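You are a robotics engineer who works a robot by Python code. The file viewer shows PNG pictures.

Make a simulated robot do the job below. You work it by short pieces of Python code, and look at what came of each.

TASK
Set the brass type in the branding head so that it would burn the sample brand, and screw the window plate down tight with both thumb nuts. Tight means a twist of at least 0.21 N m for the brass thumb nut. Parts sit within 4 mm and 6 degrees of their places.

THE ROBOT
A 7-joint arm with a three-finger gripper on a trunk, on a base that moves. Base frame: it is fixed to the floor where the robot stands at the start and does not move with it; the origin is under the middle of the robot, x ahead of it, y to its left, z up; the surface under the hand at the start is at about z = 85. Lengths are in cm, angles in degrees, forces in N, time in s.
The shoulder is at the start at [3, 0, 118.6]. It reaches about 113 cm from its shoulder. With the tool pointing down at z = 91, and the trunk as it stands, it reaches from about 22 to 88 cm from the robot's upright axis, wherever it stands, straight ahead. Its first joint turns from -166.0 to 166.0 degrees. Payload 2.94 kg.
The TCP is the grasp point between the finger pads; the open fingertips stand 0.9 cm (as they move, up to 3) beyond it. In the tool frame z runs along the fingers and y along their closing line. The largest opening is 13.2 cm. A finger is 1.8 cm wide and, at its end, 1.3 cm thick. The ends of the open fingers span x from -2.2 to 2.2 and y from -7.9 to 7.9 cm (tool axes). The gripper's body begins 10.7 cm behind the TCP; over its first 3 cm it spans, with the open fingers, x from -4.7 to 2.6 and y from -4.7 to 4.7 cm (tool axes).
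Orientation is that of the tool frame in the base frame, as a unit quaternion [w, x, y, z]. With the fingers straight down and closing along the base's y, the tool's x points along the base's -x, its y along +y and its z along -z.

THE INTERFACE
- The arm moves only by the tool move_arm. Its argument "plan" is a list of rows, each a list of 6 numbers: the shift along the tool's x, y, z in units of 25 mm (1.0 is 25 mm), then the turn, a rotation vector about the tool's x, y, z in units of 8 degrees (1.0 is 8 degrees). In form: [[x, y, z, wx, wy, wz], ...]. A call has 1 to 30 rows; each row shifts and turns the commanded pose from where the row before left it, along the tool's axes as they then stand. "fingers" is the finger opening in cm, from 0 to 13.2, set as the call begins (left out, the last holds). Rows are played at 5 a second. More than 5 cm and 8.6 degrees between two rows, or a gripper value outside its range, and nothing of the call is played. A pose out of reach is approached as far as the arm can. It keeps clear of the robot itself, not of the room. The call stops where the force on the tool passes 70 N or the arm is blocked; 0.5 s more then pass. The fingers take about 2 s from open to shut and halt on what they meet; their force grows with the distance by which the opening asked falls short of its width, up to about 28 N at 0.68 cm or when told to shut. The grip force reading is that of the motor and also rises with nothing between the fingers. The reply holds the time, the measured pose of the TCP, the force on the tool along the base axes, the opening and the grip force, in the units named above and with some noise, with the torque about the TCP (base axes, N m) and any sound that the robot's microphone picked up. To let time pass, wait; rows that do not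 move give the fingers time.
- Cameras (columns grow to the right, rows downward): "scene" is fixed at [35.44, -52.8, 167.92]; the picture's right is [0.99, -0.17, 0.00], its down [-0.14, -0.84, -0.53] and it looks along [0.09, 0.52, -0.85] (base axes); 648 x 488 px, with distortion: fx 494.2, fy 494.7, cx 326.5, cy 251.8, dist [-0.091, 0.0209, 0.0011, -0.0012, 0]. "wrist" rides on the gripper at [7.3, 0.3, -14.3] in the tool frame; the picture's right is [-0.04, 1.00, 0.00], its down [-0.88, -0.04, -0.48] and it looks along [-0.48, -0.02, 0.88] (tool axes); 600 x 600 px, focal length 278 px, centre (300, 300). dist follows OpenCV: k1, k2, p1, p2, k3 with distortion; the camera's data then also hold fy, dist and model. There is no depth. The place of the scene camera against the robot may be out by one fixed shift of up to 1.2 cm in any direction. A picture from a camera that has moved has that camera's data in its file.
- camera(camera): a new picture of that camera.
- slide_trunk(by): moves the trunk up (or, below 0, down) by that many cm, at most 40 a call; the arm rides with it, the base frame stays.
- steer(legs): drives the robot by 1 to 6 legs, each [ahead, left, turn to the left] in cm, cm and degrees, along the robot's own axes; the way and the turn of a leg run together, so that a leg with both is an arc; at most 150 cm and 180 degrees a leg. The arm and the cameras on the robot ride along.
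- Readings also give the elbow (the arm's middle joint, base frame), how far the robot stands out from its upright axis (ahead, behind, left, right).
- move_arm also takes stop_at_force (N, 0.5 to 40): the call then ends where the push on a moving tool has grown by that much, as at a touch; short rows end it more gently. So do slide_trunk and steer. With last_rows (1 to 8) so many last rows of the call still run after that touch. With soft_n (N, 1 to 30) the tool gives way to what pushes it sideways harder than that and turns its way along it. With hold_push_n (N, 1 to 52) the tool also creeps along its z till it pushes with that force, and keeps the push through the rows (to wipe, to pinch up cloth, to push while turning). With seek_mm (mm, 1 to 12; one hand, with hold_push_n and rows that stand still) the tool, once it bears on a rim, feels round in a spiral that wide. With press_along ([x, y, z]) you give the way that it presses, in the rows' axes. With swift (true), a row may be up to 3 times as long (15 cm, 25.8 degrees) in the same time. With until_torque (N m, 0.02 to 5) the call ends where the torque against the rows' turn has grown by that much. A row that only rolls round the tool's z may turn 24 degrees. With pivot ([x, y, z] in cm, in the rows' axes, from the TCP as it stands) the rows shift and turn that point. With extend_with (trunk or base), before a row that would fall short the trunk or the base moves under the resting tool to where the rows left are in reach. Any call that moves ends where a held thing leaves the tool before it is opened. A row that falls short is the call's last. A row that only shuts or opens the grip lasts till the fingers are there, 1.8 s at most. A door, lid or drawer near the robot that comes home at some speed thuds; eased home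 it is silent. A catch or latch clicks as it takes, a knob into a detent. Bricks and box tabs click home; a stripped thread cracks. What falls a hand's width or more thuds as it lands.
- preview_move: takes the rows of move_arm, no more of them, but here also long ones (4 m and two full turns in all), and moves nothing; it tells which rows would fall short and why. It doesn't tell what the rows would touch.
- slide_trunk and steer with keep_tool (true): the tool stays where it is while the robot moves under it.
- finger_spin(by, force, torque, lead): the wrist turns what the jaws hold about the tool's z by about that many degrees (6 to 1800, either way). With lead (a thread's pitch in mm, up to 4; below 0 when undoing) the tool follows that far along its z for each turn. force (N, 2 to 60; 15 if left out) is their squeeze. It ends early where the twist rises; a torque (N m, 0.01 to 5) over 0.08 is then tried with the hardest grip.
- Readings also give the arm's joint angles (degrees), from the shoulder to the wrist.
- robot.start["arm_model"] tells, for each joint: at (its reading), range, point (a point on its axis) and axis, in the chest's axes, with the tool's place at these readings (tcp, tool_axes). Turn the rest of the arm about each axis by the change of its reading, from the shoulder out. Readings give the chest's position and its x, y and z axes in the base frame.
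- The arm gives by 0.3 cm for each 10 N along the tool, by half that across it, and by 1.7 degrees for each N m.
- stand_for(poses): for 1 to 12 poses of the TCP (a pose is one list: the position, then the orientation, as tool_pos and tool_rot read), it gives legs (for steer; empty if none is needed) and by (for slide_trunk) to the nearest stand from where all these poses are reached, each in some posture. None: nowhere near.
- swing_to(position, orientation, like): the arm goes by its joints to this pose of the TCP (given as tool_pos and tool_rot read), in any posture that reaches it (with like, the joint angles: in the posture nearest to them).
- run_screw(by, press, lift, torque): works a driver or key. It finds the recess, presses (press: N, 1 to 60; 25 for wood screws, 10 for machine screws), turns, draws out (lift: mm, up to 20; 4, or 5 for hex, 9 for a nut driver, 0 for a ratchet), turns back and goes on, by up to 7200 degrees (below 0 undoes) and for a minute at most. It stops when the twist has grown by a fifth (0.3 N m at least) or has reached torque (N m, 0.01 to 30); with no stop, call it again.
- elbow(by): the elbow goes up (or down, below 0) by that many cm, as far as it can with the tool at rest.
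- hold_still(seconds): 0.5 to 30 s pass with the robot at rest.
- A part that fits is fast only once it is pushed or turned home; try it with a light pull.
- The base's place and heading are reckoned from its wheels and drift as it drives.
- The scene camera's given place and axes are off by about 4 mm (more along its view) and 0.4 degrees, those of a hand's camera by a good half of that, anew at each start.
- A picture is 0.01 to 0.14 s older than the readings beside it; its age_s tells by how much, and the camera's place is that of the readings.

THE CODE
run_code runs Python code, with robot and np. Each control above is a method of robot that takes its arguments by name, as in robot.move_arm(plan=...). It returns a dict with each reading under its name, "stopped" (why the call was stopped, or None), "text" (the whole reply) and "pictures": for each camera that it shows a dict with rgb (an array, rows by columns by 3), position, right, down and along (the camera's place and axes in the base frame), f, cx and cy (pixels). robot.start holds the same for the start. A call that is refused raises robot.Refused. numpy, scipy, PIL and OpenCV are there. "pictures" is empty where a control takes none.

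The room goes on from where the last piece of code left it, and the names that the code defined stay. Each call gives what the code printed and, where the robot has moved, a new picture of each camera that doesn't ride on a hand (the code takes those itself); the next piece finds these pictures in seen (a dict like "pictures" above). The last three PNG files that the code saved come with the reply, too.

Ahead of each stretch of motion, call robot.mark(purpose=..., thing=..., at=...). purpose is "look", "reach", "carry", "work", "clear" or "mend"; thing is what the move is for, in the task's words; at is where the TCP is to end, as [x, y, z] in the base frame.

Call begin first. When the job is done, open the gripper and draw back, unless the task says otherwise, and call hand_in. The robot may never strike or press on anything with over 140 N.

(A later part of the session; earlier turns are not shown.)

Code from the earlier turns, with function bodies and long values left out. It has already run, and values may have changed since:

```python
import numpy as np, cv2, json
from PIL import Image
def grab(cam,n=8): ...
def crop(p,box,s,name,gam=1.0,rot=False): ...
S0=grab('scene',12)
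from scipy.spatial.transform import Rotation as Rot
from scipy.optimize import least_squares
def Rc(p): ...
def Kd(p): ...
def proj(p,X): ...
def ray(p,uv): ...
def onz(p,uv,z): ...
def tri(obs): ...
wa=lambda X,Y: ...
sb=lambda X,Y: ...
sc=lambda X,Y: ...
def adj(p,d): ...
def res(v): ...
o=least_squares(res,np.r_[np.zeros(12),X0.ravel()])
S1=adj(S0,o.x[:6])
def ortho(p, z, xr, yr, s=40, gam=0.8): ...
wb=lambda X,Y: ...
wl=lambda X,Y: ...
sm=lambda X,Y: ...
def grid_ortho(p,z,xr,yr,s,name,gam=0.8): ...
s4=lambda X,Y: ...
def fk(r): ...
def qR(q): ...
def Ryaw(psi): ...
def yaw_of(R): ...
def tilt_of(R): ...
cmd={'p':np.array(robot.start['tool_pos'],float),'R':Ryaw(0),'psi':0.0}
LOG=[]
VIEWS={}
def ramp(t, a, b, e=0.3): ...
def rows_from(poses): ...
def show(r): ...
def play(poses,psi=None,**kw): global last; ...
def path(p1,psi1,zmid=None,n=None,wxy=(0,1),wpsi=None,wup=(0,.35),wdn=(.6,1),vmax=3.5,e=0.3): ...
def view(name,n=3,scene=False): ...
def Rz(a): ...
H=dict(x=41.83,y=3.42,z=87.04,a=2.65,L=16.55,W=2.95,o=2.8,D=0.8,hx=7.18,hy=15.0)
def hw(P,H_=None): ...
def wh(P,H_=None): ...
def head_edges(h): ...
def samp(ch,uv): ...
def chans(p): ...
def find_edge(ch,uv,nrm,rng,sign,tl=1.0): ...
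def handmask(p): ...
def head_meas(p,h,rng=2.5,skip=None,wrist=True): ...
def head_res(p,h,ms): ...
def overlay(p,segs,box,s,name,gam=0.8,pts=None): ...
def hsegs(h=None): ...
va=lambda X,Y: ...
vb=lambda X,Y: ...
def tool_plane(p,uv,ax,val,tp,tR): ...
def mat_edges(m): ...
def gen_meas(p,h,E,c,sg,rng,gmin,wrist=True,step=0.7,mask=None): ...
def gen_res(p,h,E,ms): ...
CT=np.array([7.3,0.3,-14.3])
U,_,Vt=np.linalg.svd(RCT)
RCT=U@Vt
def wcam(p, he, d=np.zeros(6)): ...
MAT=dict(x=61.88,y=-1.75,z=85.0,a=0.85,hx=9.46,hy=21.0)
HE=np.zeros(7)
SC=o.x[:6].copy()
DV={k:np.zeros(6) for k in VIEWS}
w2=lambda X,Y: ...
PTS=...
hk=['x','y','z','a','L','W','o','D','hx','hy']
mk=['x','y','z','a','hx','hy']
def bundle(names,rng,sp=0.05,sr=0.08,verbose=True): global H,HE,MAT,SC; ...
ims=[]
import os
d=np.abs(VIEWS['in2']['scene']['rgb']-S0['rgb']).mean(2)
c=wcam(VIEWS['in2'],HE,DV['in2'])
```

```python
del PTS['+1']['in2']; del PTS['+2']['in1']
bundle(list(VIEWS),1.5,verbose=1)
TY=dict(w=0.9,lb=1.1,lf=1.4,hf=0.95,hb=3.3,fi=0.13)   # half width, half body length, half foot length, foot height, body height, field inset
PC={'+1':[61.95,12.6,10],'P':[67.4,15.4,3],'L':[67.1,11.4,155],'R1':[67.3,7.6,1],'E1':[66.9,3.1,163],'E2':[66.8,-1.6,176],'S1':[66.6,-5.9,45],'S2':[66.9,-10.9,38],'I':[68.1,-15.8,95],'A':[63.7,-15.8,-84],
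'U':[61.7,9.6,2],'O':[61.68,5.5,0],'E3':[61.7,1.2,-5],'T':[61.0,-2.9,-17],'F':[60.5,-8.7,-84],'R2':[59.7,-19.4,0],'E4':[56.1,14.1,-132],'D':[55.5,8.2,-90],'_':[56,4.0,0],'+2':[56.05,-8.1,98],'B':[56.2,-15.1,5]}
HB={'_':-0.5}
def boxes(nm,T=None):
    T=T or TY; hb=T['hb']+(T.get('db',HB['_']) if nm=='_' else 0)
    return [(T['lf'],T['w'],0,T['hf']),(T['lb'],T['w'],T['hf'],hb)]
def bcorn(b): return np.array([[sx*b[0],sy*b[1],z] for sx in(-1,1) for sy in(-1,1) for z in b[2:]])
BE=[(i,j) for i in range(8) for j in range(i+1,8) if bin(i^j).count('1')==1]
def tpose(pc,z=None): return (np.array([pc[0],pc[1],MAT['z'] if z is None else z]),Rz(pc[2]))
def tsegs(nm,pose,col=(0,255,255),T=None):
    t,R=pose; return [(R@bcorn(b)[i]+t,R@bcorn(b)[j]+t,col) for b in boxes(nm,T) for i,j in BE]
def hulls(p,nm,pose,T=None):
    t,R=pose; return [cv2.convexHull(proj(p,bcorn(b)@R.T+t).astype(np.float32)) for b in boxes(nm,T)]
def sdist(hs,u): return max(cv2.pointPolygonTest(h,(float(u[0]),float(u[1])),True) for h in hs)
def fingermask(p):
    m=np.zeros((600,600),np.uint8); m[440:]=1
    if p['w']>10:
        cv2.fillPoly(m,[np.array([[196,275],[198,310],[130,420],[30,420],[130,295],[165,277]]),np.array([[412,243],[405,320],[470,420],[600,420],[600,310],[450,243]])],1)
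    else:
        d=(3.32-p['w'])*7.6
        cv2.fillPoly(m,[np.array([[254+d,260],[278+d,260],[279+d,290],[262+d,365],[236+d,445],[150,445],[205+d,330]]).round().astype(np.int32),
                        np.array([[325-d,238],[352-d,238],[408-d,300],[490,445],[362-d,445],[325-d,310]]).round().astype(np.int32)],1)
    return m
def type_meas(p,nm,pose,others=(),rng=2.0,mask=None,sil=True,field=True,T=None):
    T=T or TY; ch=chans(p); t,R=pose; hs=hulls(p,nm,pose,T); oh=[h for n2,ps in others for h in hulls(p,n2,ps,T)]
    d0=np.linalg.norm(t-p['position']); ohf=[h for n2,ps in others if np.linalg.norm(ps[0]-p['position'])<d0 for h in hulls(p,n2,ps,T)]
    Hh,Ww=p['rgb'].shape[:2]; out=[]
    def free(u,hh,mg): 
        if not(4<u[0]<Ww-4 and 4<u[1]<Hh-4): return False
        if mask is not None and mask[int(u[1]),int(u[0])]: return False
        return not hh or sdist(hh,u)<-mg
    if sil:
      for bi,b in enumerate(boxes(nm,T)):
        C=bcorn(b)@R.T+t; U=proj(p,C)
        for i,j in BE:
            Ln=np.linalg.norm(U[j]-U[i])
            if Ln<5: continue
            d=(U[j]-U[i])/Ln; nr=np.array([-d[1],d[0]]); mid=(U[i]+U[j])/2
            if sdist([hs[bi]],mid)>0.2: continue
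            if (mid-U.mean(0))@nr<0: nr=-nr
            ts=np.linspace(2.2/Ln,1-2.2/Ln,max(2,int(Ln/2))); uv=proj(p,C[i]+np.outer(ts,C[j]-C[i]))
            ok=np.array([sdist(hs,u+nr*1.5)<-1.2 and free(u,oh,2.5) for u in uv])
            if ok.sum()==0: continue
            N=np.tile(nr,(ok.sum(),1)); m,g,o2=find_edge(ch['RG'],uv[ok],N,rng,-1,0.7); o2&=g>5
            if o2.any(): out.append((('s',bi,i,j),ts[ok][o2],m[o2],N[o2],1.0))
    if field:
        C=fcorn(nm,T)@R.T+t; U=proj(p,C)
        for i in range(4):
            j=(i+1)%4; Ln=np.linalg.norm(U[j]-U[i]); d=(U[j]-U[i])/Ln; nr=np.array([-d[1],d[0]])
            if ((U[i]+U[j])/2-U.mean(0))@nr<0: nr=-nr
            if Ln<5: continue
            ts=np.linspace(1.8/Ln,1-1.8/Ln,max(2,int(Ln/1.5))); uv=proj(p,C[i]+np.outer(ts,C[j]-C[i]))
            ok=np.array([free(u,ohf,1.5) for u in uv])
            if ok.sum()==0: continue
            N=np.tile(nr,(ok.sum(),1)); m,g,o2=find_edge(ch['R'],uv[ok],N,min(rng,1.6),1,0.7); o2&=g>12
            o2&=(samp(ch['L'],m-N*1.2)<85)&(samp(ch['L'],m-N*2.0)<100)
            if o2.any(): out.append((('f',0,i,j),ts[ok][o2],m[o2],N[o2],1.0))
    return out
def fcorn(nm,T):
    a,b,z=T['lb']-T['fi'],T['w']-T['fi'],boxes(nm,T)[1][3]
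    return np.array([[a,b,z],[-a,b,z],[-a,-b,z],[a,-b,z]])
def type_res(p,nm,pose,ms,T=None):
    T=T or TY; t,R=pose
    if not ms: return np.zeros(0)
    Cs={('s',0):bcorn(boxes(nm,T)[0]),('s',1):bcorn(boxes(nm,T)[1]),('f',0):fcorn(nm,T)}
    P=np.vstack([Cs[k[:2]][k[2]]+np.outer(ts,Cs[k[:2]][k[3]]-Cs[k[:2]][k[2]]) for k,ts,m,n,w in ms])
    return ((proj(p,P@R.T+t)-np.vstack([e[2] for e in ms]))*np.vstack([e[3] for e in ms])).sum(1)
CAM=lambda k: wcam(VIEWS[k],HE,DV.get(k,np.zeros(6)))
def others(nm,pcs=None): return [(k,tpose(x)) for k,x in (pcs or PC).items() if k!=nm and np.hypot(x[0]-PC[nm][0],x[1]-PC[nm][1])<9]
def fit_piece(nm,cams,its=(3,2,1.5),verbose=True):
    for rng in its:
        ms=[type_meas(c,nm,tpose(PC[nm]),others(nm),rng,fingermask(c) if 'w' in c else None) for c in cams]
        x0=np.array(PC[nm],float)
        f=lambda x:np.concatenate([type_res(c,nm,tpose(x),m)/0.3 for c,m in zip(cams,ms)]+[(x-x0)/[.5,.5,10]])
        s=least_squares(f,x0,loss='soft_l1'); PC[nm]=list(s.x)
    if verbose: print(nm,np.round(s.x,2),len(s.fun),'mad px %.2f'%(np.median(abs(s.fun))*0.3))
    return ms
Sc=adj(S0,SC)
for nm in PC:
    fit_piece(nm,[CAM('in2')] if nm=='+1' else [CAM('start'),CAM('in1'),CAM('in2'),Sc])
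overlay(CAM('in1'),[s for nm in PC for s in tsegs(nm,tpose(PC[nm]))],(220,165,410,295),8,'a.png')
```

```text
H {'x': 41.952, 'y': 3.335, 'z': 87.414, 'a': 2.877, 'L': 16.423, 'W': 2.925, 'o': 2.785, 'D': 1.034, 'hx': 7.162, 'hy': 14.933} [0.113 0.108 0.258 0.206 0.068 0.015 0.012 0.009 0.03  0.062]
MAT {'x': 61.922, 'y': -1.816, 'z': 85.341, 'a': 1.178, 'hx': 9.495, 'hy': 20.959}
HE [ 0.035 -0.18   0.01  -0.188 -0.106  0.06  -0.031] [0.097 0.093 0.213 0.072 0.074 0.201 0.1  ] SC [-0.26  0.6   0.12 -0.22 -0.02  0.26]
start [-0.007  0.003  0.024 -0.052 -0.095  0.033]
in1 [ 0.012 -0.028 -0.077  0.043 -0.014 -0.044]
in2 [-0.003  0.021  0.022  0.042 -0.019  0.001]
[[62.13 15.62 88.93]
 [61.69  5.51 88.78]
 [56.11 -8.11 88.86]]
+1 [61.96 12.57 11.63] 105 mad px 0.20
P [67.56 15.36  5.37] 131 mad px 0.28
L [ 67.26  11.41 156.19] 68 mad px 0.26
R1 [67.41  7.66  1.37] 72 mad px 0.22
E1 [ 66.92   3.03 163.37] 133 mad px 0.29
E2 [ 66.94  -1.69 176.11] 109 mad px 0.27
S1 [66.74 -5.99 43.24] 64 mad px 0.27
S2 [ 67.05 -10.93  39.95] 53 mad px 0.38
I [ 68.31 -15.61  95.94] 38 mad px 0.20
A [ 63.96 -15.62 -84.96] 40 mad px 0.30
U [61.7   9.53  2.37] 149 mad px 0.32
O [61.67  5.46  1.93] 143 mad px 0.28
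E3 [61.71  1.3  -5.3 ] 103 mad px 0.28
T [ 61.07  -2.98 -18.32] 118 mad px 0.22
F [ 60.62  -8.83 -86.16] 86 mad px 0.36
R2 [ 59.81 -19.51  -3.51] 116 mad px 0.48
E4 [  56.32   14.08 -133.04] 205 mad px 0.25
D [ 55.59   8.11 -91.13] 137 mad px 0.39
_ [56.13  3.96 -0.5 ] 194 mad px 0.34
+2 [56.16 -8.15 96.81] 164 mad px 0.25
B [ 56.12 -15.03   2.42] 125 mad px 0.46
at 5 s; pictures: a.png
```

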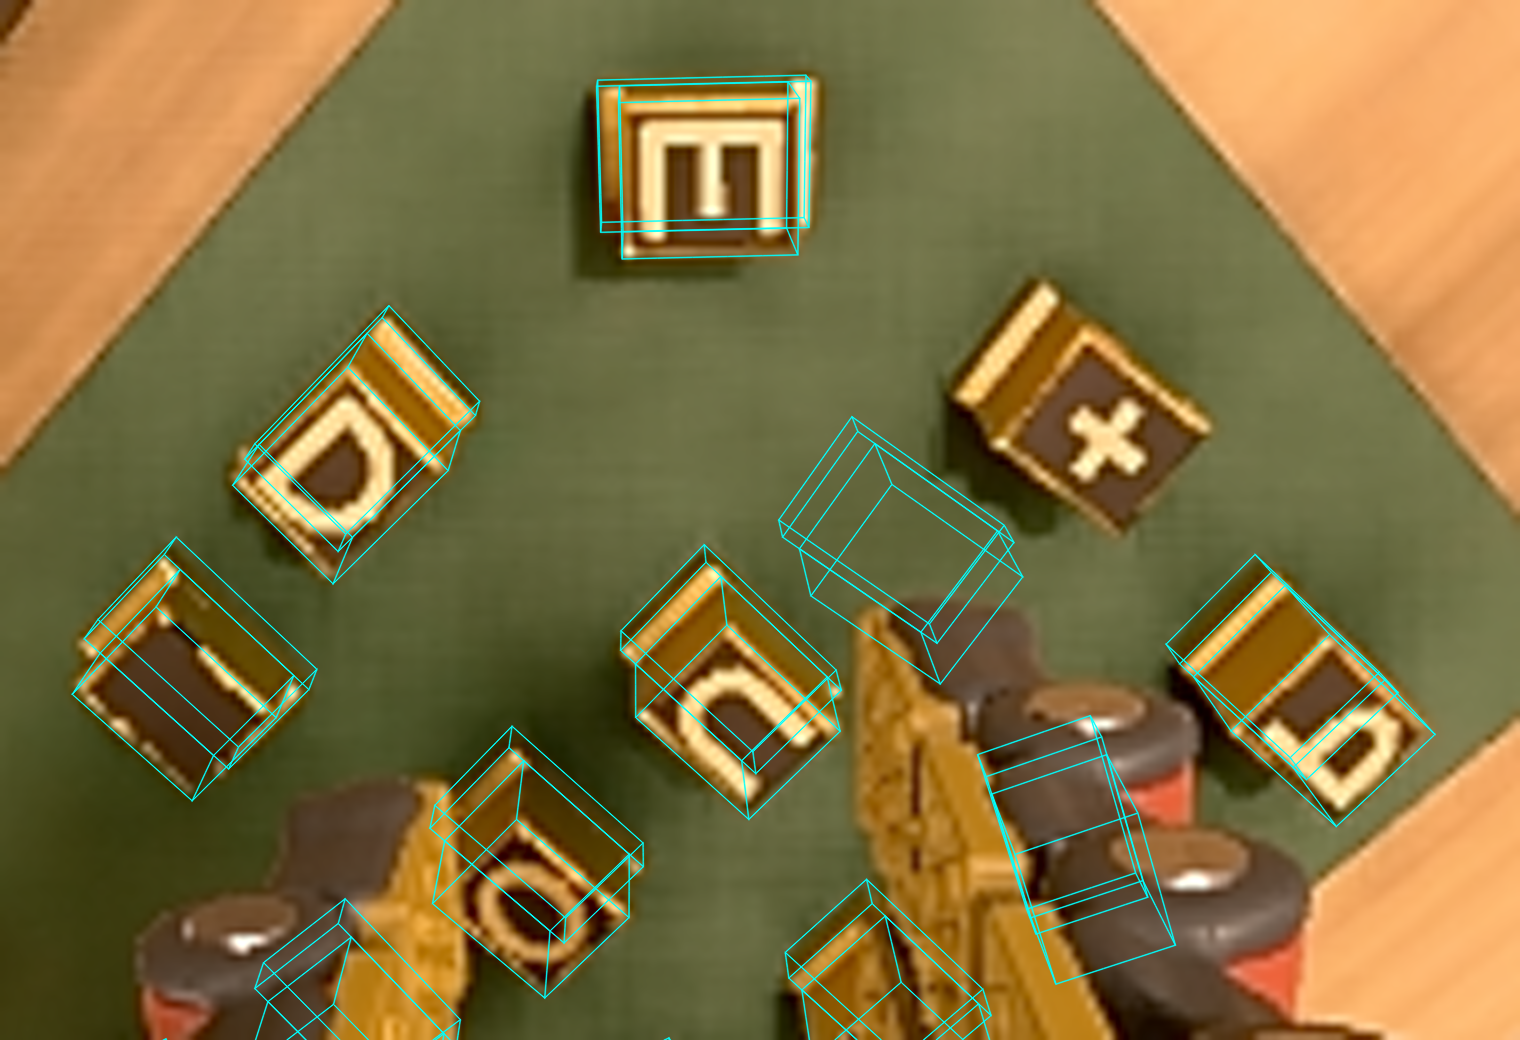

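```python
def fit_dims(obs,tk=('w','lb','lf','hf','hb','fi','db'),rng=1.5):
    global TY
    TY.setdefault('db',-0.5)
    names=sorted({n for n,k in obs}); cs={k:CAM(k) for n,k in obs}
    ms=[type_meas(cs[k],n,tpose(PC[n]),others(n),rng,fingermask(cs[k])) for n,k in obs]
    def f(x):
        T=dict(TY); T.update(zip(tk,x)); pcs=dict(zip(names,x[len(tk):].reshape(-1,3)))
        return np.concatenate([type_res(cs[k],n,tpose(pcs[n]),m,T)/0.3 for (n,k),m in zip(obs,ms)]+[(x-x0)*0.1])
    x0=np.r_[[TY[k] for k in tk],np.ravel([PC[n] for n in names])]
    s=least_squares(f,x0,loss='soft_l1'); TY.update(zip(tk,map(float,s.x)))
    for n,x in zip(names,s.x[len(tk):].reshape(-1,3)): PC[n]=list(x)
    print({k:round(x,3) for k,x in TY.items()},np.round(np.sqrt(np.diag(np.linalg.inv(s.jac.T@s.jac)))[:len(tk)],3),'mad',np.median(abs(s.fun))*.3)
obs=[(n,k) for n in('E4','D','_','U','O','P','E1','E3','T','+2','B','E2') for k in('start','in1','in2')]+[('+1','in2')]
fit_dims(obs); fit_dims(obs)
c=CAM('in2'); ms=fit_piece('+1',[c])
overlay(c,[s for nm in('+1','E4','U') for s in tsegs(nm,tpose(PC[nm]))],(195,235,335,345),10,'a.png',pts=np.vstack([e[2] for e in ms[0]]))
def toolpose(c):
    # tool pose that goes with a corrected wrist camera
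    R=Rc(c)@(Rot.from_rotvec(np.radians(HE[3:6])).as_matrix()@RCT).T
    return c['position']-R@(CT+HE[:3]),R
tp,tR=toolpose(c); print(tp-cmd['p'],yaw_of(tR),tilt_of(tR))
print('thumb tip',tool_plane(c,va(368,825),0,0.9,tp,tR),'finger tip',tool_plane(c,va(780,652),0,2.2,tp,tR),'finger tip inner',tool_plane(c,va(782,862),0,0.4,tp,tR))
c1=CAM('in1'); tp1,tR1=toolpose(c1); Sv=adj(VIEWS['in1']['scene'],SC)
print('scene: far finger corners',tool_plane(Sv,vb(458,1050),1,1.66,tp1,tR1),tool_plane(Sv,vb(540,1088),1,1.66,tp1,tR1))
crop(VIEWS['in2']['scene'],(375,115,440,185),14,'b.png',0.7)
```

```text
{'w': 0.895, 'lb': 1.103, 'lf': 1.364, 'hf': 1.37, 'hb': 3.271, 'fi': 0.129, 'db': -0.621} [0.002 0.003 0.005 0.044 0.007 0.003 0.032] mad 0.275942926199673
{'w': 0.892, 'lb': 1.098, 'lf': 1.355, 'hf': 1.51, 'hb': 3.271, 'fi': 0.126, 'db': -0.621} [0.002 0.003 0.004 0.051 0.007 0.003 0.032] mad 0.27937819318720863
+1 [61.98 12.56 11.23] 94 mad px 0.25
[-0.02198646 -0.06770139  0.27016065] -79.8283634425203 [-0.1302264  -0.16092148]
thumb tip [ 0.9        -1.64302414  2.72013245] finger tip [2.2        1.68853812 2.67502425] finger tip inner [0.4        1.72231162 2.78688444]
scene: far finger corners [-0.4961253   1.66        2.49095238] [-2.07573505  1.66        2.53174437]
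at 5 s; pictures: a.png, b.png
```

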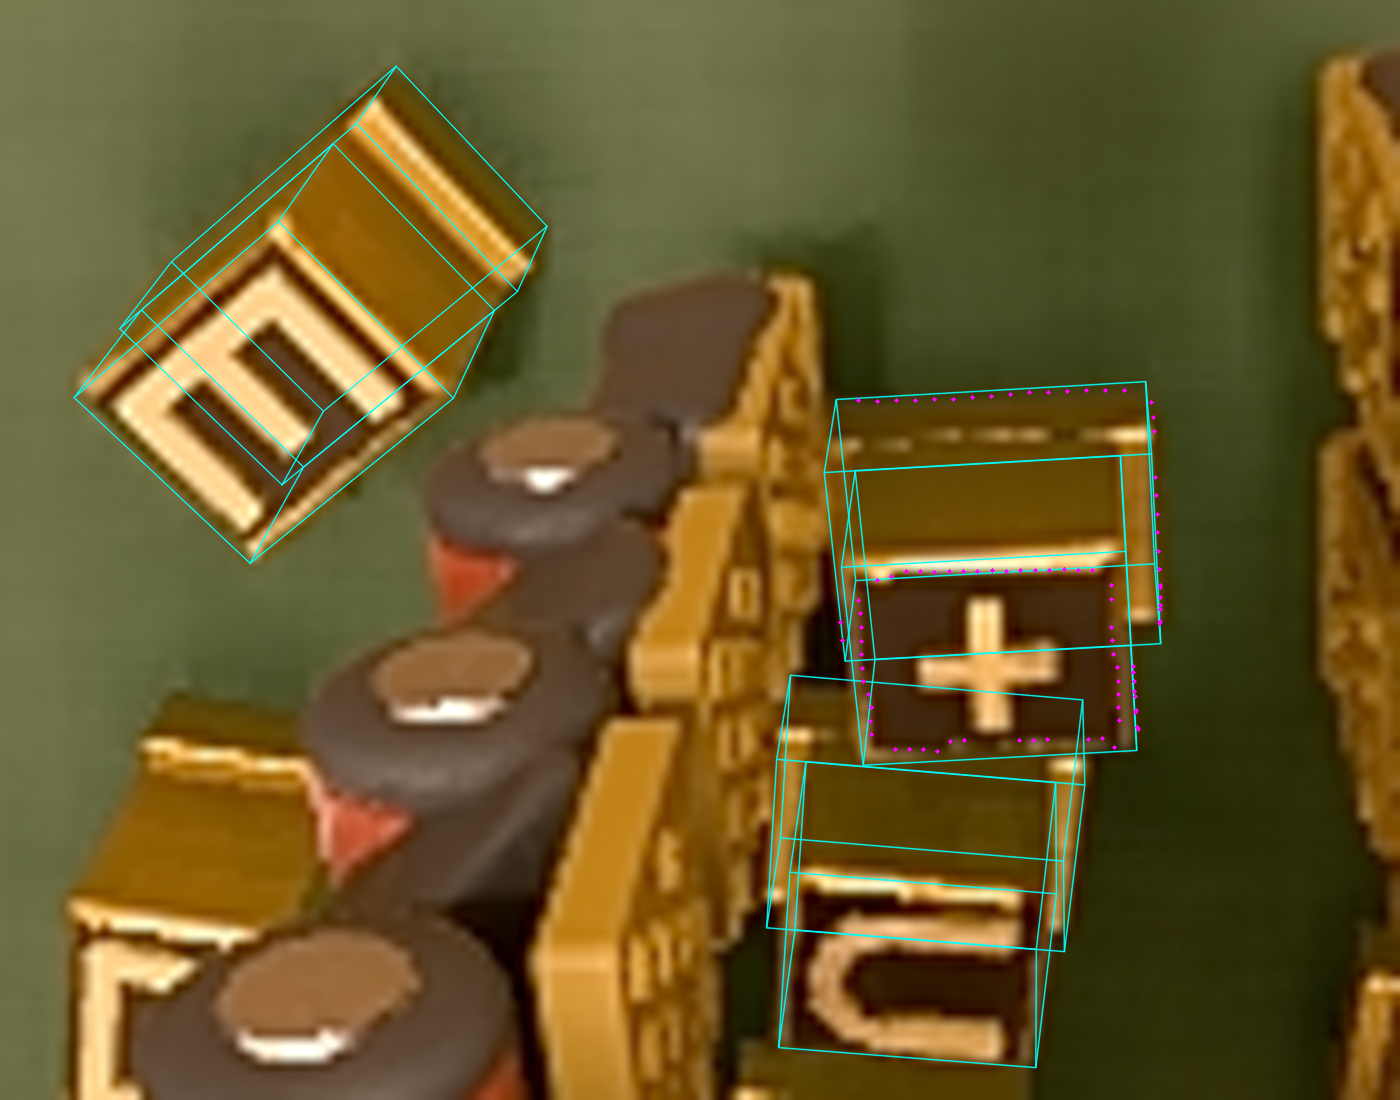

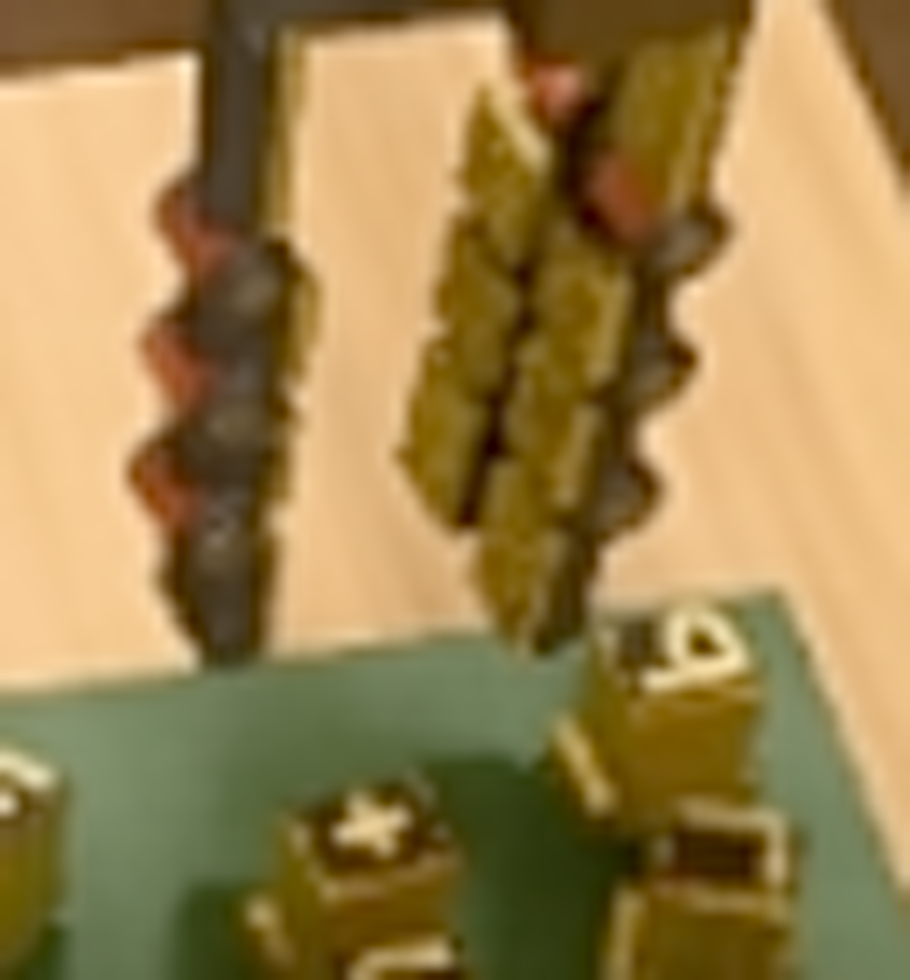

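```python
TY['hf']=1.07; obs=[(n,k) for n in('E4','D','_','U','O','P','E1','E3','T','+2','B','E2') for k in('start','in1','in2')]+[('+1','in2')]
fit_dims(obs,tk=('w','lb','lf','hb','fi','db'))
TIP=2.70
def off_now(c):
    tp,tR=toolpose(c); return tp-cmd['p'], (yaw_of(tR)-cmd['psi']+180)%360-180
def line(p1,psi1,n,e=0.35): return path(p1,psi1,n=n,e=e)
def still(n): return [(cmd['p'].copy(),cmd['R'].copy())]*n
def look(name,n=2):
    view(name,n); chans(VIEWS[name]); c=CAM(name); d,dy=off_now(c); tp,tR=toolpose(c)
    print(name,'cam-cmd',np.round(d,3),'yaw %.2f'%dy,'tilt',np.round(tilt_of(tR),2)); return c
def inhand(c,pose):
    tp,tR=toolpose(c); t,R=pose; return tR.T@(t-tp), tR.T@R
d,dy=off_now(CAM('in2')); x,y,th=PC['+1']
robot.mark(purpose='reach',thing='brass type +',at=[x,y,90.3])
play(line(np.array([x,y,MAT['z']+TY['hb']+0.8+TIP])-d,th-90-dy,5))
c=look('p1a'); ms=fit_piece('+1',[c]); print(np.round(inhand(c,tpose(PC['+1']))[0],3))
overlay(c,tsegs('+1',tpose(PC['+1'])),(250,230,350,320),8,'a.png',pts=np.vstack([e[2] for e in ms[0]]))
```

```text
{'w': 0.895, 'lb': 1.101, 'lf': 1.369, 'hf': 1.07, 'hb': 3.261, 'fi': 0.128, 'db': -0.634} [0.002 0.003 0.004 0.007 0.003 0.032] mad 0.29608194790384906
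t 5.9 pos [61.7, 12.34, 91.99] err [-0.3  -0.28  0.16] yaw -78.80 tilt [-0.15 -0.18] F [0.2, 1.0, -0.1] T [-0.01, 0.04, -0.01] w 3.32 gf 0.0 stop None
    ["joints allow a turn about the tool's z of: [80.0, -260.0]"]
p1a cam-cmd [-0.053 -0.266  0.096] yaw -0.05 tilt [-0.17 -0.16]
+1 [61.97 12.46  9.67] 111 mad px 0.29
[0.112 0.065 6.586]
at 6 s; pictures: scene, a.png
```

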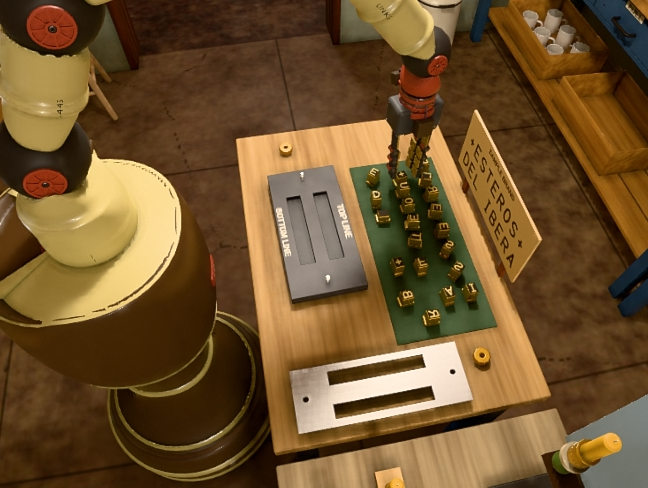

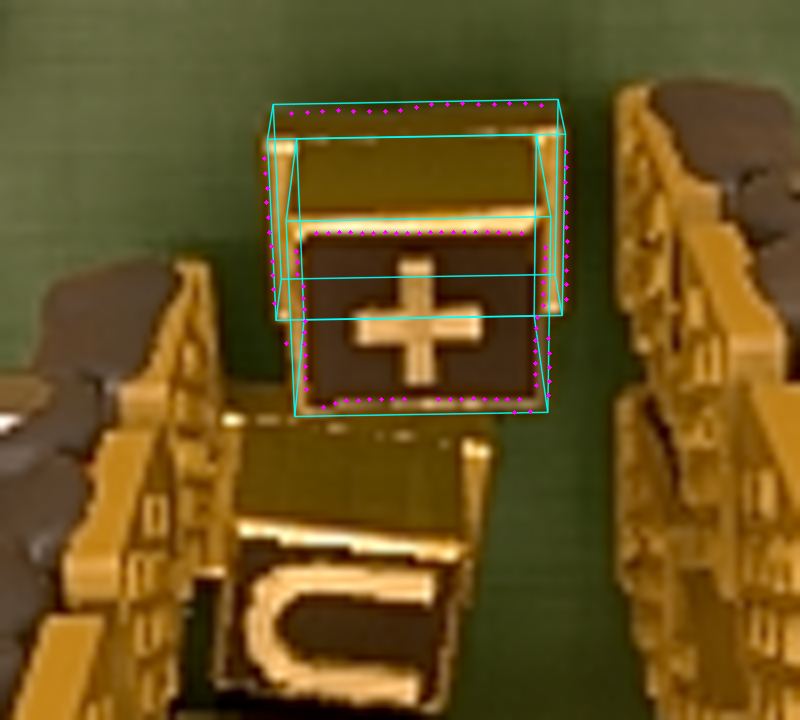

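```python
def localize(name,rngs=(3,1.5),usemat=True,skip=None,sp=0.1,sr=0.12,verbose=True):
    p=VIEWS[name]; d=DV.get(name,np.zeros(6)).copy()
    for rng in rngs:
        c=wcam(p,HE,d); hm=head_meas(c,H,rng,skip=skip or p.get('skip')); mm=gen_meas(c,MAT,mat_edges(MAT),'R',1,rng,25) if usemat else []
        def f(x):
            c=wcam(p,HE,x); r=head_res(c,H,hm)+gen_res(c,MAT,mat_edges(MAT),mm)
            return np.concatenate([e/0.25*min(1,np.sqrt(6/len(e))) for e in r]+[x[:3]/sp,x[3:]/sr])
        s=least_squares(f,d,loss='soft_l1'); d=s.x
    DV[name]=d; c=wcam(p,HE,d); tp,tR=toolpose(c); cm=p['cmd']
    if verbose: print(name,'DV',np.round(d,2),'| true-cmd',np.round(tp-cm['p'],3),'yaw %.2f'%((yaw_of(tR)-cm['psi']+180)%360-180),'tilt',np.round(tilt_of(tR),2),'| read-cmd',np.round(p['tp']-cm['p'],2),'n',len(s.fun),'mad %.2f'%np.median(abs(s.fun)))
    return c
for k in VIEWS: localize(k)
bundle(list(VIEWS),1.5,sp=0.08,sr=0.1)
for k in VIEWS: localize(k)
# rounded edges of the type
TY['r']=0.09
def type_res(p,nm,pose,ms,T=None):
    T=T or TY; t,R=pose
    if not ms: return np.zeros(0)
    r=T['r']; sh=lambda b,lo:(b[0]-r,b[1]-r,b[2]+lo,b[3]-r); bx=boxes(nm,T)
    Cs={('s',0):bcorn(sh(bx[0],r)),('s',1):bcorn(sh(bx[1],0)),('f',0):fcorn(nm,T)}
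    Ps=[]
    for k,ts,m,n,w in ms:
        C=Cs[k[:2]]@R.T+t; P=C[k[2]]+np.outer(ts,C[k[3]]-C[k[2]])
        if k[0]=='s':
            N=np.cross(P-p['position'],C[k[3]]-C[k[2]]); N/=np.linalg.norm(N,axis=1,keepdims=True); N*=np.sign(((P-C.mean(0))*N).sum(1))[:,None]; P=P+r*N
        Ps.append(P)
    return ((proj(p,np.vstack(Ps))-np.vstack([e[2] for e in ms]))*np.vstack([e[3] for e in ms])).sum(1)
obs=[(n,k) for n in('E4','D','_','U','O','P','E1','E3','T','+2','B','E2') for k in('start','in1','in2','p1a')]+[('+1','in2'),('+1','p1a')]
for i in range(2): fit_dims(obs,tk=('w','lb','lf','hb','fi','db','r'))
for k in('in2','p1a'): fit_piece('+1',[CAM(k)]); print(np.round(inhand(CAM(k),tpose(PC['+1']))[0],3))
```

```text
start DV [-0.02  0.01  0.02 -0.07 -0.11  0.04] | true-cmd [ 0.159  0.027 -0.034] yaw -0.01 tilt [ 0.03 -0.11] | read-cmd [0. 0. 0.] n 699 mad 0.15
in1 DV [ 0.01 -0.04 -0.07  0.05 -0.01 -0.05] | true-cmd [ 0.126 -0.238  0.254] yaw 0.20 tilt [ 0.04 -0.17] | read-cmd [ 0.02 -0.28  0.2 ] n 642 mad 0.17
in2 DV [-0.    0.02  0.02  0.05 -0.02  0.  ] | true-cmd [-0.022 -0.067  0.271] yaw 0.17 tilt [-0.13 -0.16] | read-cmd [-0.1  -0.15  0.06] n 459 mad 0.16
p1a DV [0.01 0.15 0.11 0.05 0.1  0.06] | true-cmd [-0.06  -0.097  0.202] yaw 0.02 tilt [-0.27 -0.11] | read-cmd [-0.3  -0.28  0.16] n 403 mad 0.19
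H {'x': 41.876, 'y': 3.322, 'z': 87.266, 'a': 2.866, 'L': 16.48, 'W': 2.929, 'o': 2.796, 'D': 1.036, 'hx': 7.185, 'hy': 14.98} [0.138 0.118 0.27  0.205 0.082 0.016 0.014 0.008 0.036 0.075]
MAT {'x': 61.923, 'y': -1.848, 'z': 85.195, 'a': 1.173, 'hx': 9.535, 'hy': 21.032}
HE [ 0.122 -0.174  0.021 -0.183 -0.089  0.051 -0.007] [0.118 0.105 0.216 0.075 0.074 0.199 0.093] SC [-0.45  0.43  0.28 -0.25 -0.07  0.24]
start [-0.016 -0.001  0.027 -0.06  -0.161  0.018]
in1 [ 0.023 -0.07  -0.093  0.05  -0.057 -0.069]
in2 [-0.005 -0.015 -0.018  0.045 -0.052 -0.016]
p1a [0.003 0.112 0.064 0.036 0.051 0.049]
[[62.13 15.64 88.8 ]
 [61.69  5.5  88.65]
 [56.08 -8.16 88.72]]
start DV [-0.03  0.    0.03 -0.06 -0.18  0.02] | true-cmd [ 0.165  0.013 -0.021] yaw -0.02 tilt [ 0.1 -0.1] | read-cmd [0. 0. 0.] n 708 mad 0.16
in1 DV [ 0.02 -0.07 -0.09  0.06 -0.06 -0.07] | true-cmd [ 0.143 -0.278  0.243] yaw 0.18 tilt [ 0.09 -0.17] | read-cmd [ 0.02 -0.28  0.2 ] n 650 mad 0.17
in2 DV [-0.   -0.02 -0.02  0.05 -0.05 -0.02] | true-cmd [-0.018 -0.104  0.23 ] yaw 0.15 tilt [-0.1  -0.15] | read-cmd [-0.1  -0.15  0.06] n 467 mad 0.16
p1a DV [0.01 0.11 0.07 0.04 0.06 0.05] | true-cmd [-0.055 -0.145  0.155] yaw -0.00 tilt [-0.23 -0.12] | read-cmd [-0.3  -0.28  0.16] n 412 mad 0.15
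{'w': 0.943, 'lb': 1.158, 'lf': 1.415, 'hf': 1.07, 'hb': 3.303, 'fi': 0.168, 'db': -0.72, 'r': 0.277} [0.002 0.003 0.003 0.005 0.003 0.031 0.01 ] mad 0.2255414767296312
{'w': 0.942, 'lb': 1.161, 'lf': 1.42, 'hf': 1.07, 'hb': 3.308, 'fi': 0.165, 'db': -0.72, 'r': 0.269} [0.002 0.003 0.003 0.005 0.003 0.031 0.01 ] mad 0.21477332603473573
+1 [61.94 12.59 10.4 ] 97 mad px 0.15
[-3.057 -0.724  8.244]
+1 [61.96 12.62  9.21] 107 mad px 0.10
[0.147 0.072 6.791]
at 6 s; pictures: none, as the robot has not moved
```

```python
HBT=3.3
def descend_to(c,nm,depth=0.75,n=4):
    tp,tR=toolpose(c); t,R=tpose(PC[nm]); top=t[2]+HBT+(TY['db'] if nm=='_' else 0)
    goal=np.array([t[0],t[1],top-depth])-tR[:,2]*TIP
    dpsi=(PC[nm][2]-90-yaw_of(tR)+90)%180-90
    print('shift',np.round(goal-tp,2),'turn %.2f'%dpsi)
    return line(cmd['p']+goal-tp,cmd['psi']+dpsi,n)
PC['+1'][2]=9.7
play(descend_to(CAM('p1a'),'+1'))
play(still(2),fingers=1.9)
c=look('p1b',3); c=localize('p1b'); ms=fit_piece('+1',[c]); ih=inhand(c,tpose(PC['+1'])); print(np.round(ih[0],3))
overlay(c,tsegs('+1',tpose(PC['+1'])),(250,220,350,320),9,'a.png',pts=np.vstack([e[2] for e in ms[0]]))
sv=grab('scene',3); crop(sv,(375,130,440,200),12,'b.png',0.7)
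```

```text
shift [ 0.03  0.15 -1.54] turn -1.48
t 7.1 pos [61.84, 12.51, 90.35] err [-0.18 -0.26  0.06] yaw -80.34 tilt [0.07 0.09] F [-0.2, 0.2, -0.5] T [0.02, 0.0, -0.03] w 3.32 gf 0.0 stop None
    ["joints allow a turn about the tool's z of: [80.0, -260.0]"]
t 8.6 pos [61.83, 12.55, 90.38] err [-0.19 -0.22  0.09] yaw -80.34 tilt [ 0.09 -0.07] F [-0.2, 0.7, 2.2] T [0.01, -0.04, 0.03] w 2.17 gf 10.4 stop None
    ['mean force: [0.04, -0.18, 0.59]', "joints allow a turn about the tool's z of: [80.0, -260.0]"]
p1b cam-cmd [-0.036 -0.139  0.159] yaw -0.12 tilt [ 0.07 -0.14]
p1b DV [-0.02  0.03  0.01  0.03 -0.    0.1 ] | true-cmd [-0.041 -0.095  0.169] yaw -0.03 tilt [ 0.08 -0.11] | read-cmd [-0.19 -0.22  0.09] n 348 mad 0.15
+1 [62.01 12.61 10.17] 61 mad px 0.28
[-0.063  0.014  5.264]
at 9 s; pictures: scene, a.png, b.png
```

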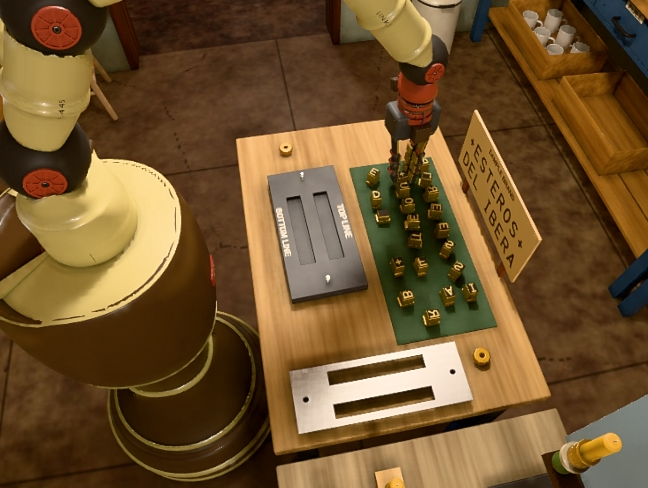

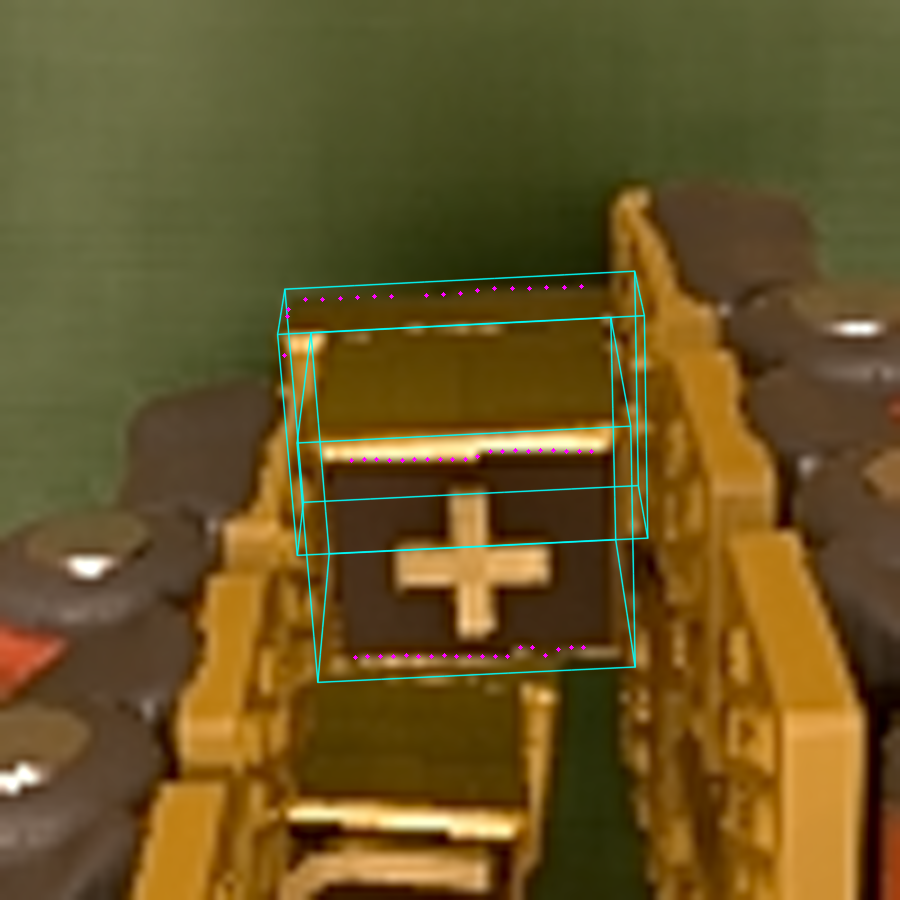

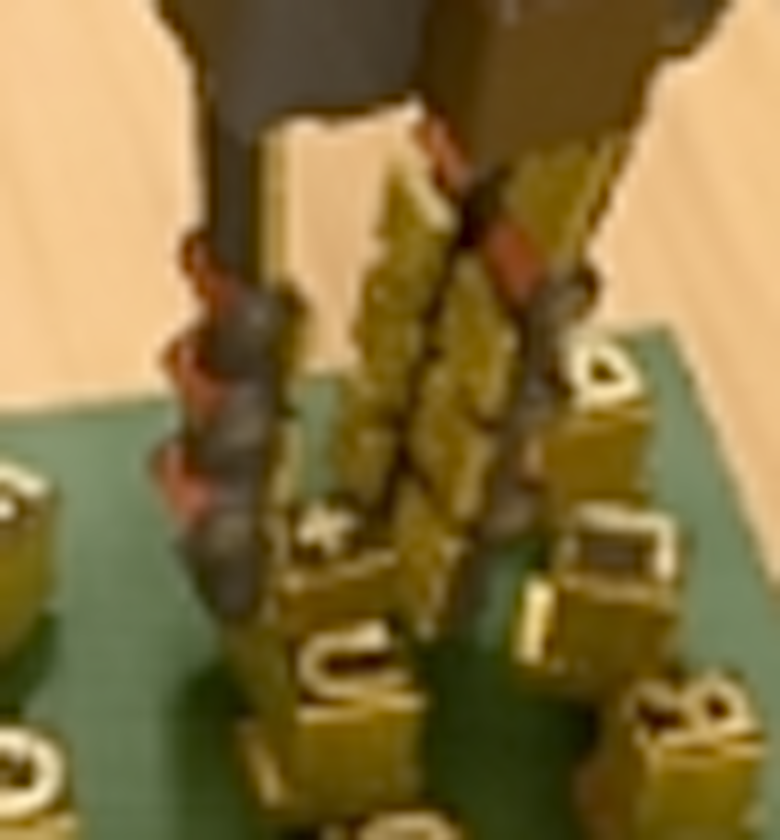

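```python
IH={'t':np.array([-0.03,0.02,5.26])}
def slot_pose(line_,yh,zh,side):
    # TCP pose that puts the held piece's base centre at head coords (line, yh, zh)
    psi=H['a']+side*90; P=hw([line_*H['o'],yh,zh])[0]
    return P-Ryaw(psi)@IH['t'],psi
OFF=np.array([0.0,-0.12,0.18])
P,psi=slot_pose(1,H['L']/2-0.9-0.25,0.6,-1)
robot.mark(purpose='carry',thing='brass type +',at=list(map(float,P-[0,0,1.6])))
play(path(P-OFF,psi,zmid=96.0,n=16,wxy=(.2,.85),wup=(0,.35),wdn=(.65,1)))
c=look('q1a',3)
crop(c,(0,0,600,450),2,'a.png',0.8)
```

```text
t 12.1 pos [44.18, 10.46, 92.97] err [-0.11 -0.23  0.02] yaw -87.25 tilt [-0.24  0.08] F [1.5, -0.5, -1.9] T [-0.04, -0.01, 0.0] w 2.17 gf 10.8 stop None
    ["joints allow a turn about the tool's z of: [70.0, -270.0]"]
q1a cam-cmd [ 0.048 -0.147  0.159] yaw -0.23 tilt [-0.34 -0.04]
at 12 s; pictures: scene, a.png
```

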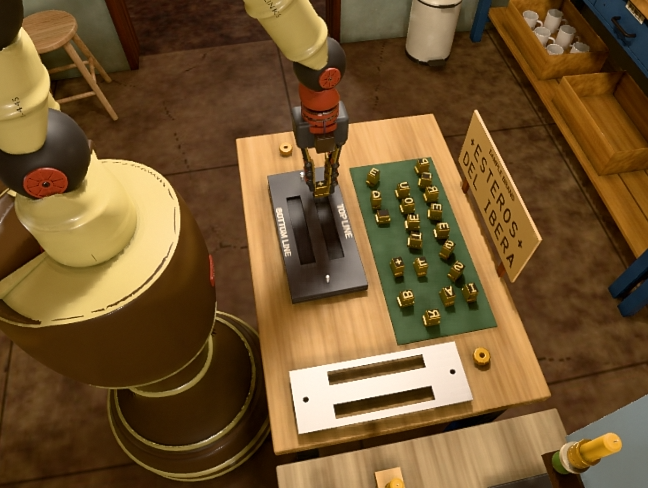

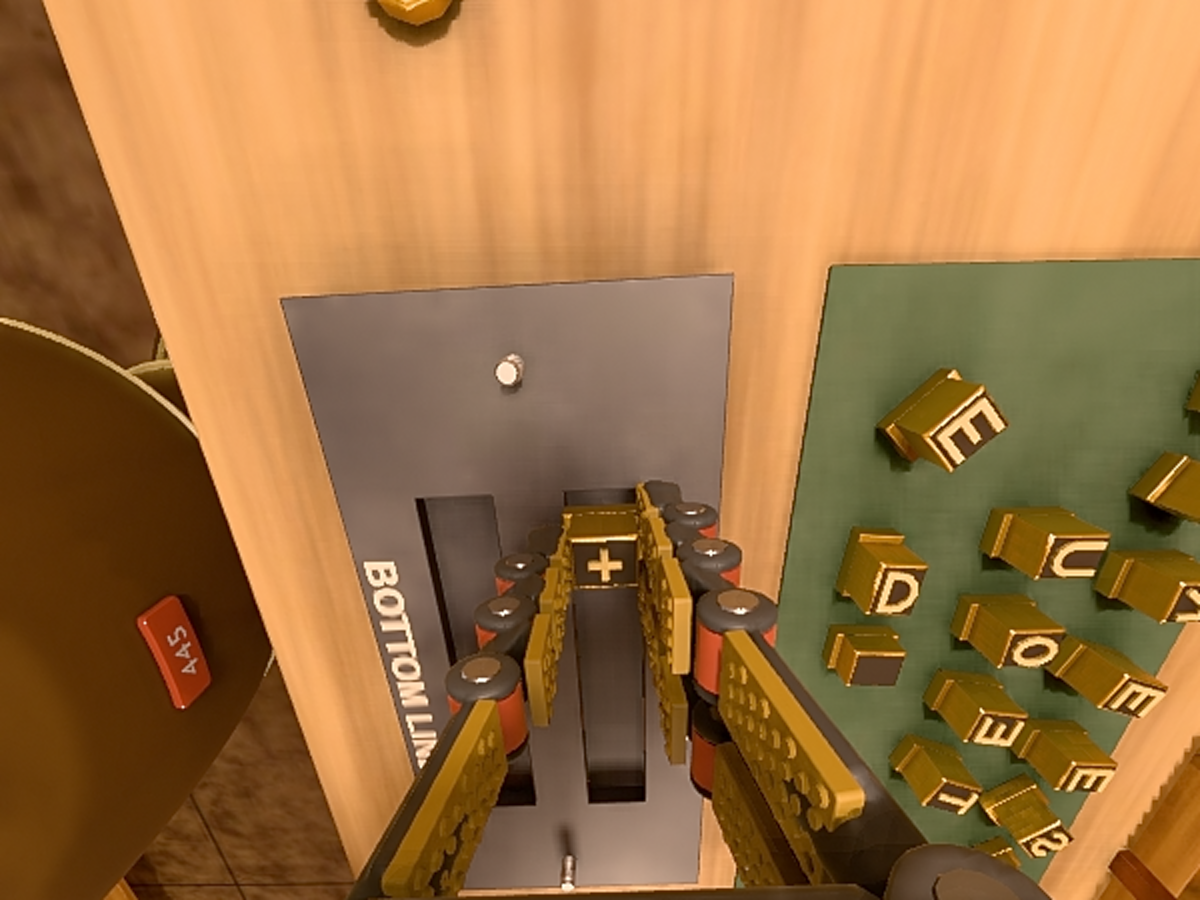

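```python
def fingermask(p,grow=2):
    m=np.zeros((600,600),np.uint8); m[440:]=1
    if p['w']>10:
        cv2.fillPoly(m,[np.array([[196,275],[198,310],[130,420],[30,420],[130,295],[165,277]]),np.array([[412,243],[405,320],[470,420],[600,420],[600,310],[450,243]])],1); return m
    a=(p['w']-2.17)/(3.32-2.17)
    L1=np.array([[265,262],[286,261],[285,300],[274,362],[263,370],[238,448],[172,448],[222,358],[223,335],[237,305],[247,280],[263,273]])
    L2=np.array([[256,263],[277,261],[278,290],[262,362],[251,370],[234,448],[165,448],[210,358],[209,335],[226,305],[237,280],[254,273]])
    R1=np.array([[318,240],[338,240],[359,254],[372,275],[390,305],[392,335],[452,422],[530,448],[362,448],[345,385],[333,383],[320,325]])
    R2=np.array([[327,240],[347,240],[369,254],[384,275],[405,305],[407,335],[458,422],[530,448],[378,448],[357,385],[344,383],[328,315]])
    cv2.fillPoly(m,[np.round(L1+a*(L2-L1)).astype(np.int32),np.round(R1+a*(R2-R1)).astype(np.int32)],1)
    return cv2.dilate(m,np.ones((2*grow+1,2*grow+1),np.uint8)) if grow else m
SET={}   # pieces in the head: name -> [x,y,theta]
def spose(nm): return tpose(SET[nm],H['z']-H['D'])
def heldpose(c,ih=None):
    ih=ih or IH; tp,tR=toolpose(c); return tp+tR@ih['t'], tR@ih.get('R',RIH)
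RIH=Ryaw(-90).T   # piece axes in tool axes: long axis along tool y
def handmask(p):
    m=fingermask(p,3).copy()
    if p.get('held'): cv2.fillPoly(m,[np.array([[277,247],[326,247],[326,299],[277,299]])],1)
    for nm,pose in p.get('occl',[]):
        for h in hulls(p,nm,pose): cv2.fillPoly(m,[np.round(h).astype(np.int32)],1); cv2.polylines(m,[np.round(h).astype(np.int32)],True,1,7)
    return m
VIEWS['q1a']['held']=True; VIEWS['p1b']['held']=True
c=localize('q1a')
bundle(list(VIEWS),1.5,sp=0.08,sr=0.1)
for k in VIEWS: c=localize(k)
def fit_held(c,nm,chan='RB',rngs=(2.0,1.3),z=None,verbose=True):
    x=np.r_[IH['t'],0,0,0]; x0=x.copy(); x0[1]=0.02
    if z is not None: x0[2]=z
    mk=lambda x:{'t':x[:3],'R':Rot.from_rotvec(x[3:],degrees=True).as_matrix()@RIH}
    c2=dict(c); c2['_ch']=dict(chans(c)); c2['_ch']['RG']=c2['_ch'][chan]*(0.3 if chan=='RB' else 1)
    for rng in rngs:
        pose=heldpose(c,mk(x))
        ms=type_meas(c2,nm,pose,(),rng,fingermask(c,1),field=False)+type_meas(c2,nm,pose,(),rng,None,sil=False)
        f=lambda x:np.concatenate([type_res(c,nm,heldpose(c,mk(x)),ms)/0.35,(x-x0)/[.3,.1,.02,0.7,0.7,1.0]])
        s=least_squares(f,x,loss='soft_l1'); x=s.x
    if verbose: print('held',np.round(x[:3],3),'rot',np.round(x[3:],2),'n',len(s.fun),'mad %.2f'%(np.median(abs(s.fun))*.35))
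    return mk(x),ms
ih0,_=fit_held(CAM('p1b'),'+1','RG',z=inhand(CAM('p1b'),tpose(PC['+1']))[0][2])
c=CAM('q1a'); ih,ms=fit_held(c,'+1',z=ih0['t'][2])
t,R=heldpose(c,ih); print('in head coords',np.round(wh(t)[0],3),np.round(Rot.from_matrix(Rz(H['a']).T@R).as_rotvec(degrees=True),2))
overlay(c,tsegs('+1',(t,R),(255,255,0))+hsegs(),(255,225,345,315),10,'a.png',0.6,pts=np.vstack([e[2] for e in ms]))
```

```text
q1a DV [-0.07 -0.05 -0.02  0.06 -0.04  0.06] | true-cmd [-0.007 -0.179  0.135] yaw -0.17 tilt [-0.3   0.02] | read-cmd [-0.11 -0.23  0.02] n 319 mad 0.25
H {'x': 41.913, 'y': 3.32, 'z': 87.31, 'a': 2.828, 'L': 16.457, 'W': 2.925, 'o': 2.792, 'D': 1.036, 'hx': 7.178, 'hy': 14.956} [0.098 0.093 0.236 0.175 0.055 0.012 0.01  0.006 0.024 0.05 ]
MAT {'x': 61.915, 'y': -1.866, 'z': 85.235, 'a': 1.12, 'hx': 9.519, 'hy': 20.995}
HE [ 0.076 -0.168  0.016 -0.171 -0.07   0.08   0.027] [0.082 0.082 0.214 0.059 0.056 0.173 0.09 ] SC [-0.38  0.52  0.21 -0.26 -0.02  0.2 ]
start [-0.013 -0.003  0.013 -0.065 -0.145 -0.003]
in1 [ 0.018 -0.061 -0.105  0.025 -0.065 -0.086]
in2 [ 0.01  -0.022 -0.017  0.022 -0.047 -0.043]
p1a [0.016 0.107 0.073 0.027 0.053 0.018]
p1b [-0.003  0.024  0.02   0.029  0.009  0.053]
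q1a [-0.026 -0.019 -0.009  0.017 -0.028  0.03 ]
[[62.14 15.6  88.83]
 [61.69  5.48 88.69]
 [56.09 -8.16 88.76]]
start DV [-0.02  0.    0.01 -0.07 -0.15 -0.  ] | true-cmd [ 0.168  0.008 -0.038] yaw -0.05 tilt [ 0.07 -0.11] | read-cmd [0. 0. 0.] n 702 mad 0.16
in1 DV [ 0.02 -0.07 -0.1   0.04 -0.07 -0.09] | true-cmd [ 0.14  -0.28   0.235] yaw 0.16 tilt [ 0.09 -0.19] | read-cmd [ 0.02 -0.28  0.2 ] n 676 mad 0.17
in2 DV [ 0.01 -0.02 -0.01  0.03 -0.05 -0.04] | true-cmd [-0.007 -0.116  0.237] yaw 0.13 tilt [-0.1  -0.18] | read-cmd [-0.1  -0.15  0.06] n 498 mad 0.17
p1a DV [0.02 0.1  0.07 0.03 0.06 0.02] | true-cmd [-0.049 -0.153  0.163] yaw -0.03 tilt [-0.22 -0.13] | read-cmd [-0.3  -0.28  0.16] n 438 mad 0.17
p1b DV [-0.    0.02  0.02  0.03  0.    0.05] | true-cmd [-0.034 -0.106  0.178] yaw -0.07 tilt [ 0.07 -0.11] | read-cmd [-0.19 -0.22  0.09] n 389 mad 0.14
q1a DV [-0.03 -0.02 -0.01  0.02 -0.03  0.03] | true-cmd [ 0.032 -0.163  0.148] yaw -0.21 tilt [-0.31 -0.02] | read-cmd [-0.11 -0.23  0.02] n 320 mad 0.22
held [-0.123  0.023  5.234] rot [ 0.24 -0.47 -0.25] n 103 mad 0.22
held [-0.139  0.037  5.233] rot [-0.06 -0.77 -0.19] n 101 mad 0.24
in head coords [2.773 6.941 0.551] [-0.77  0.25  0.02]
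at 12 s; pictures: a.png
```

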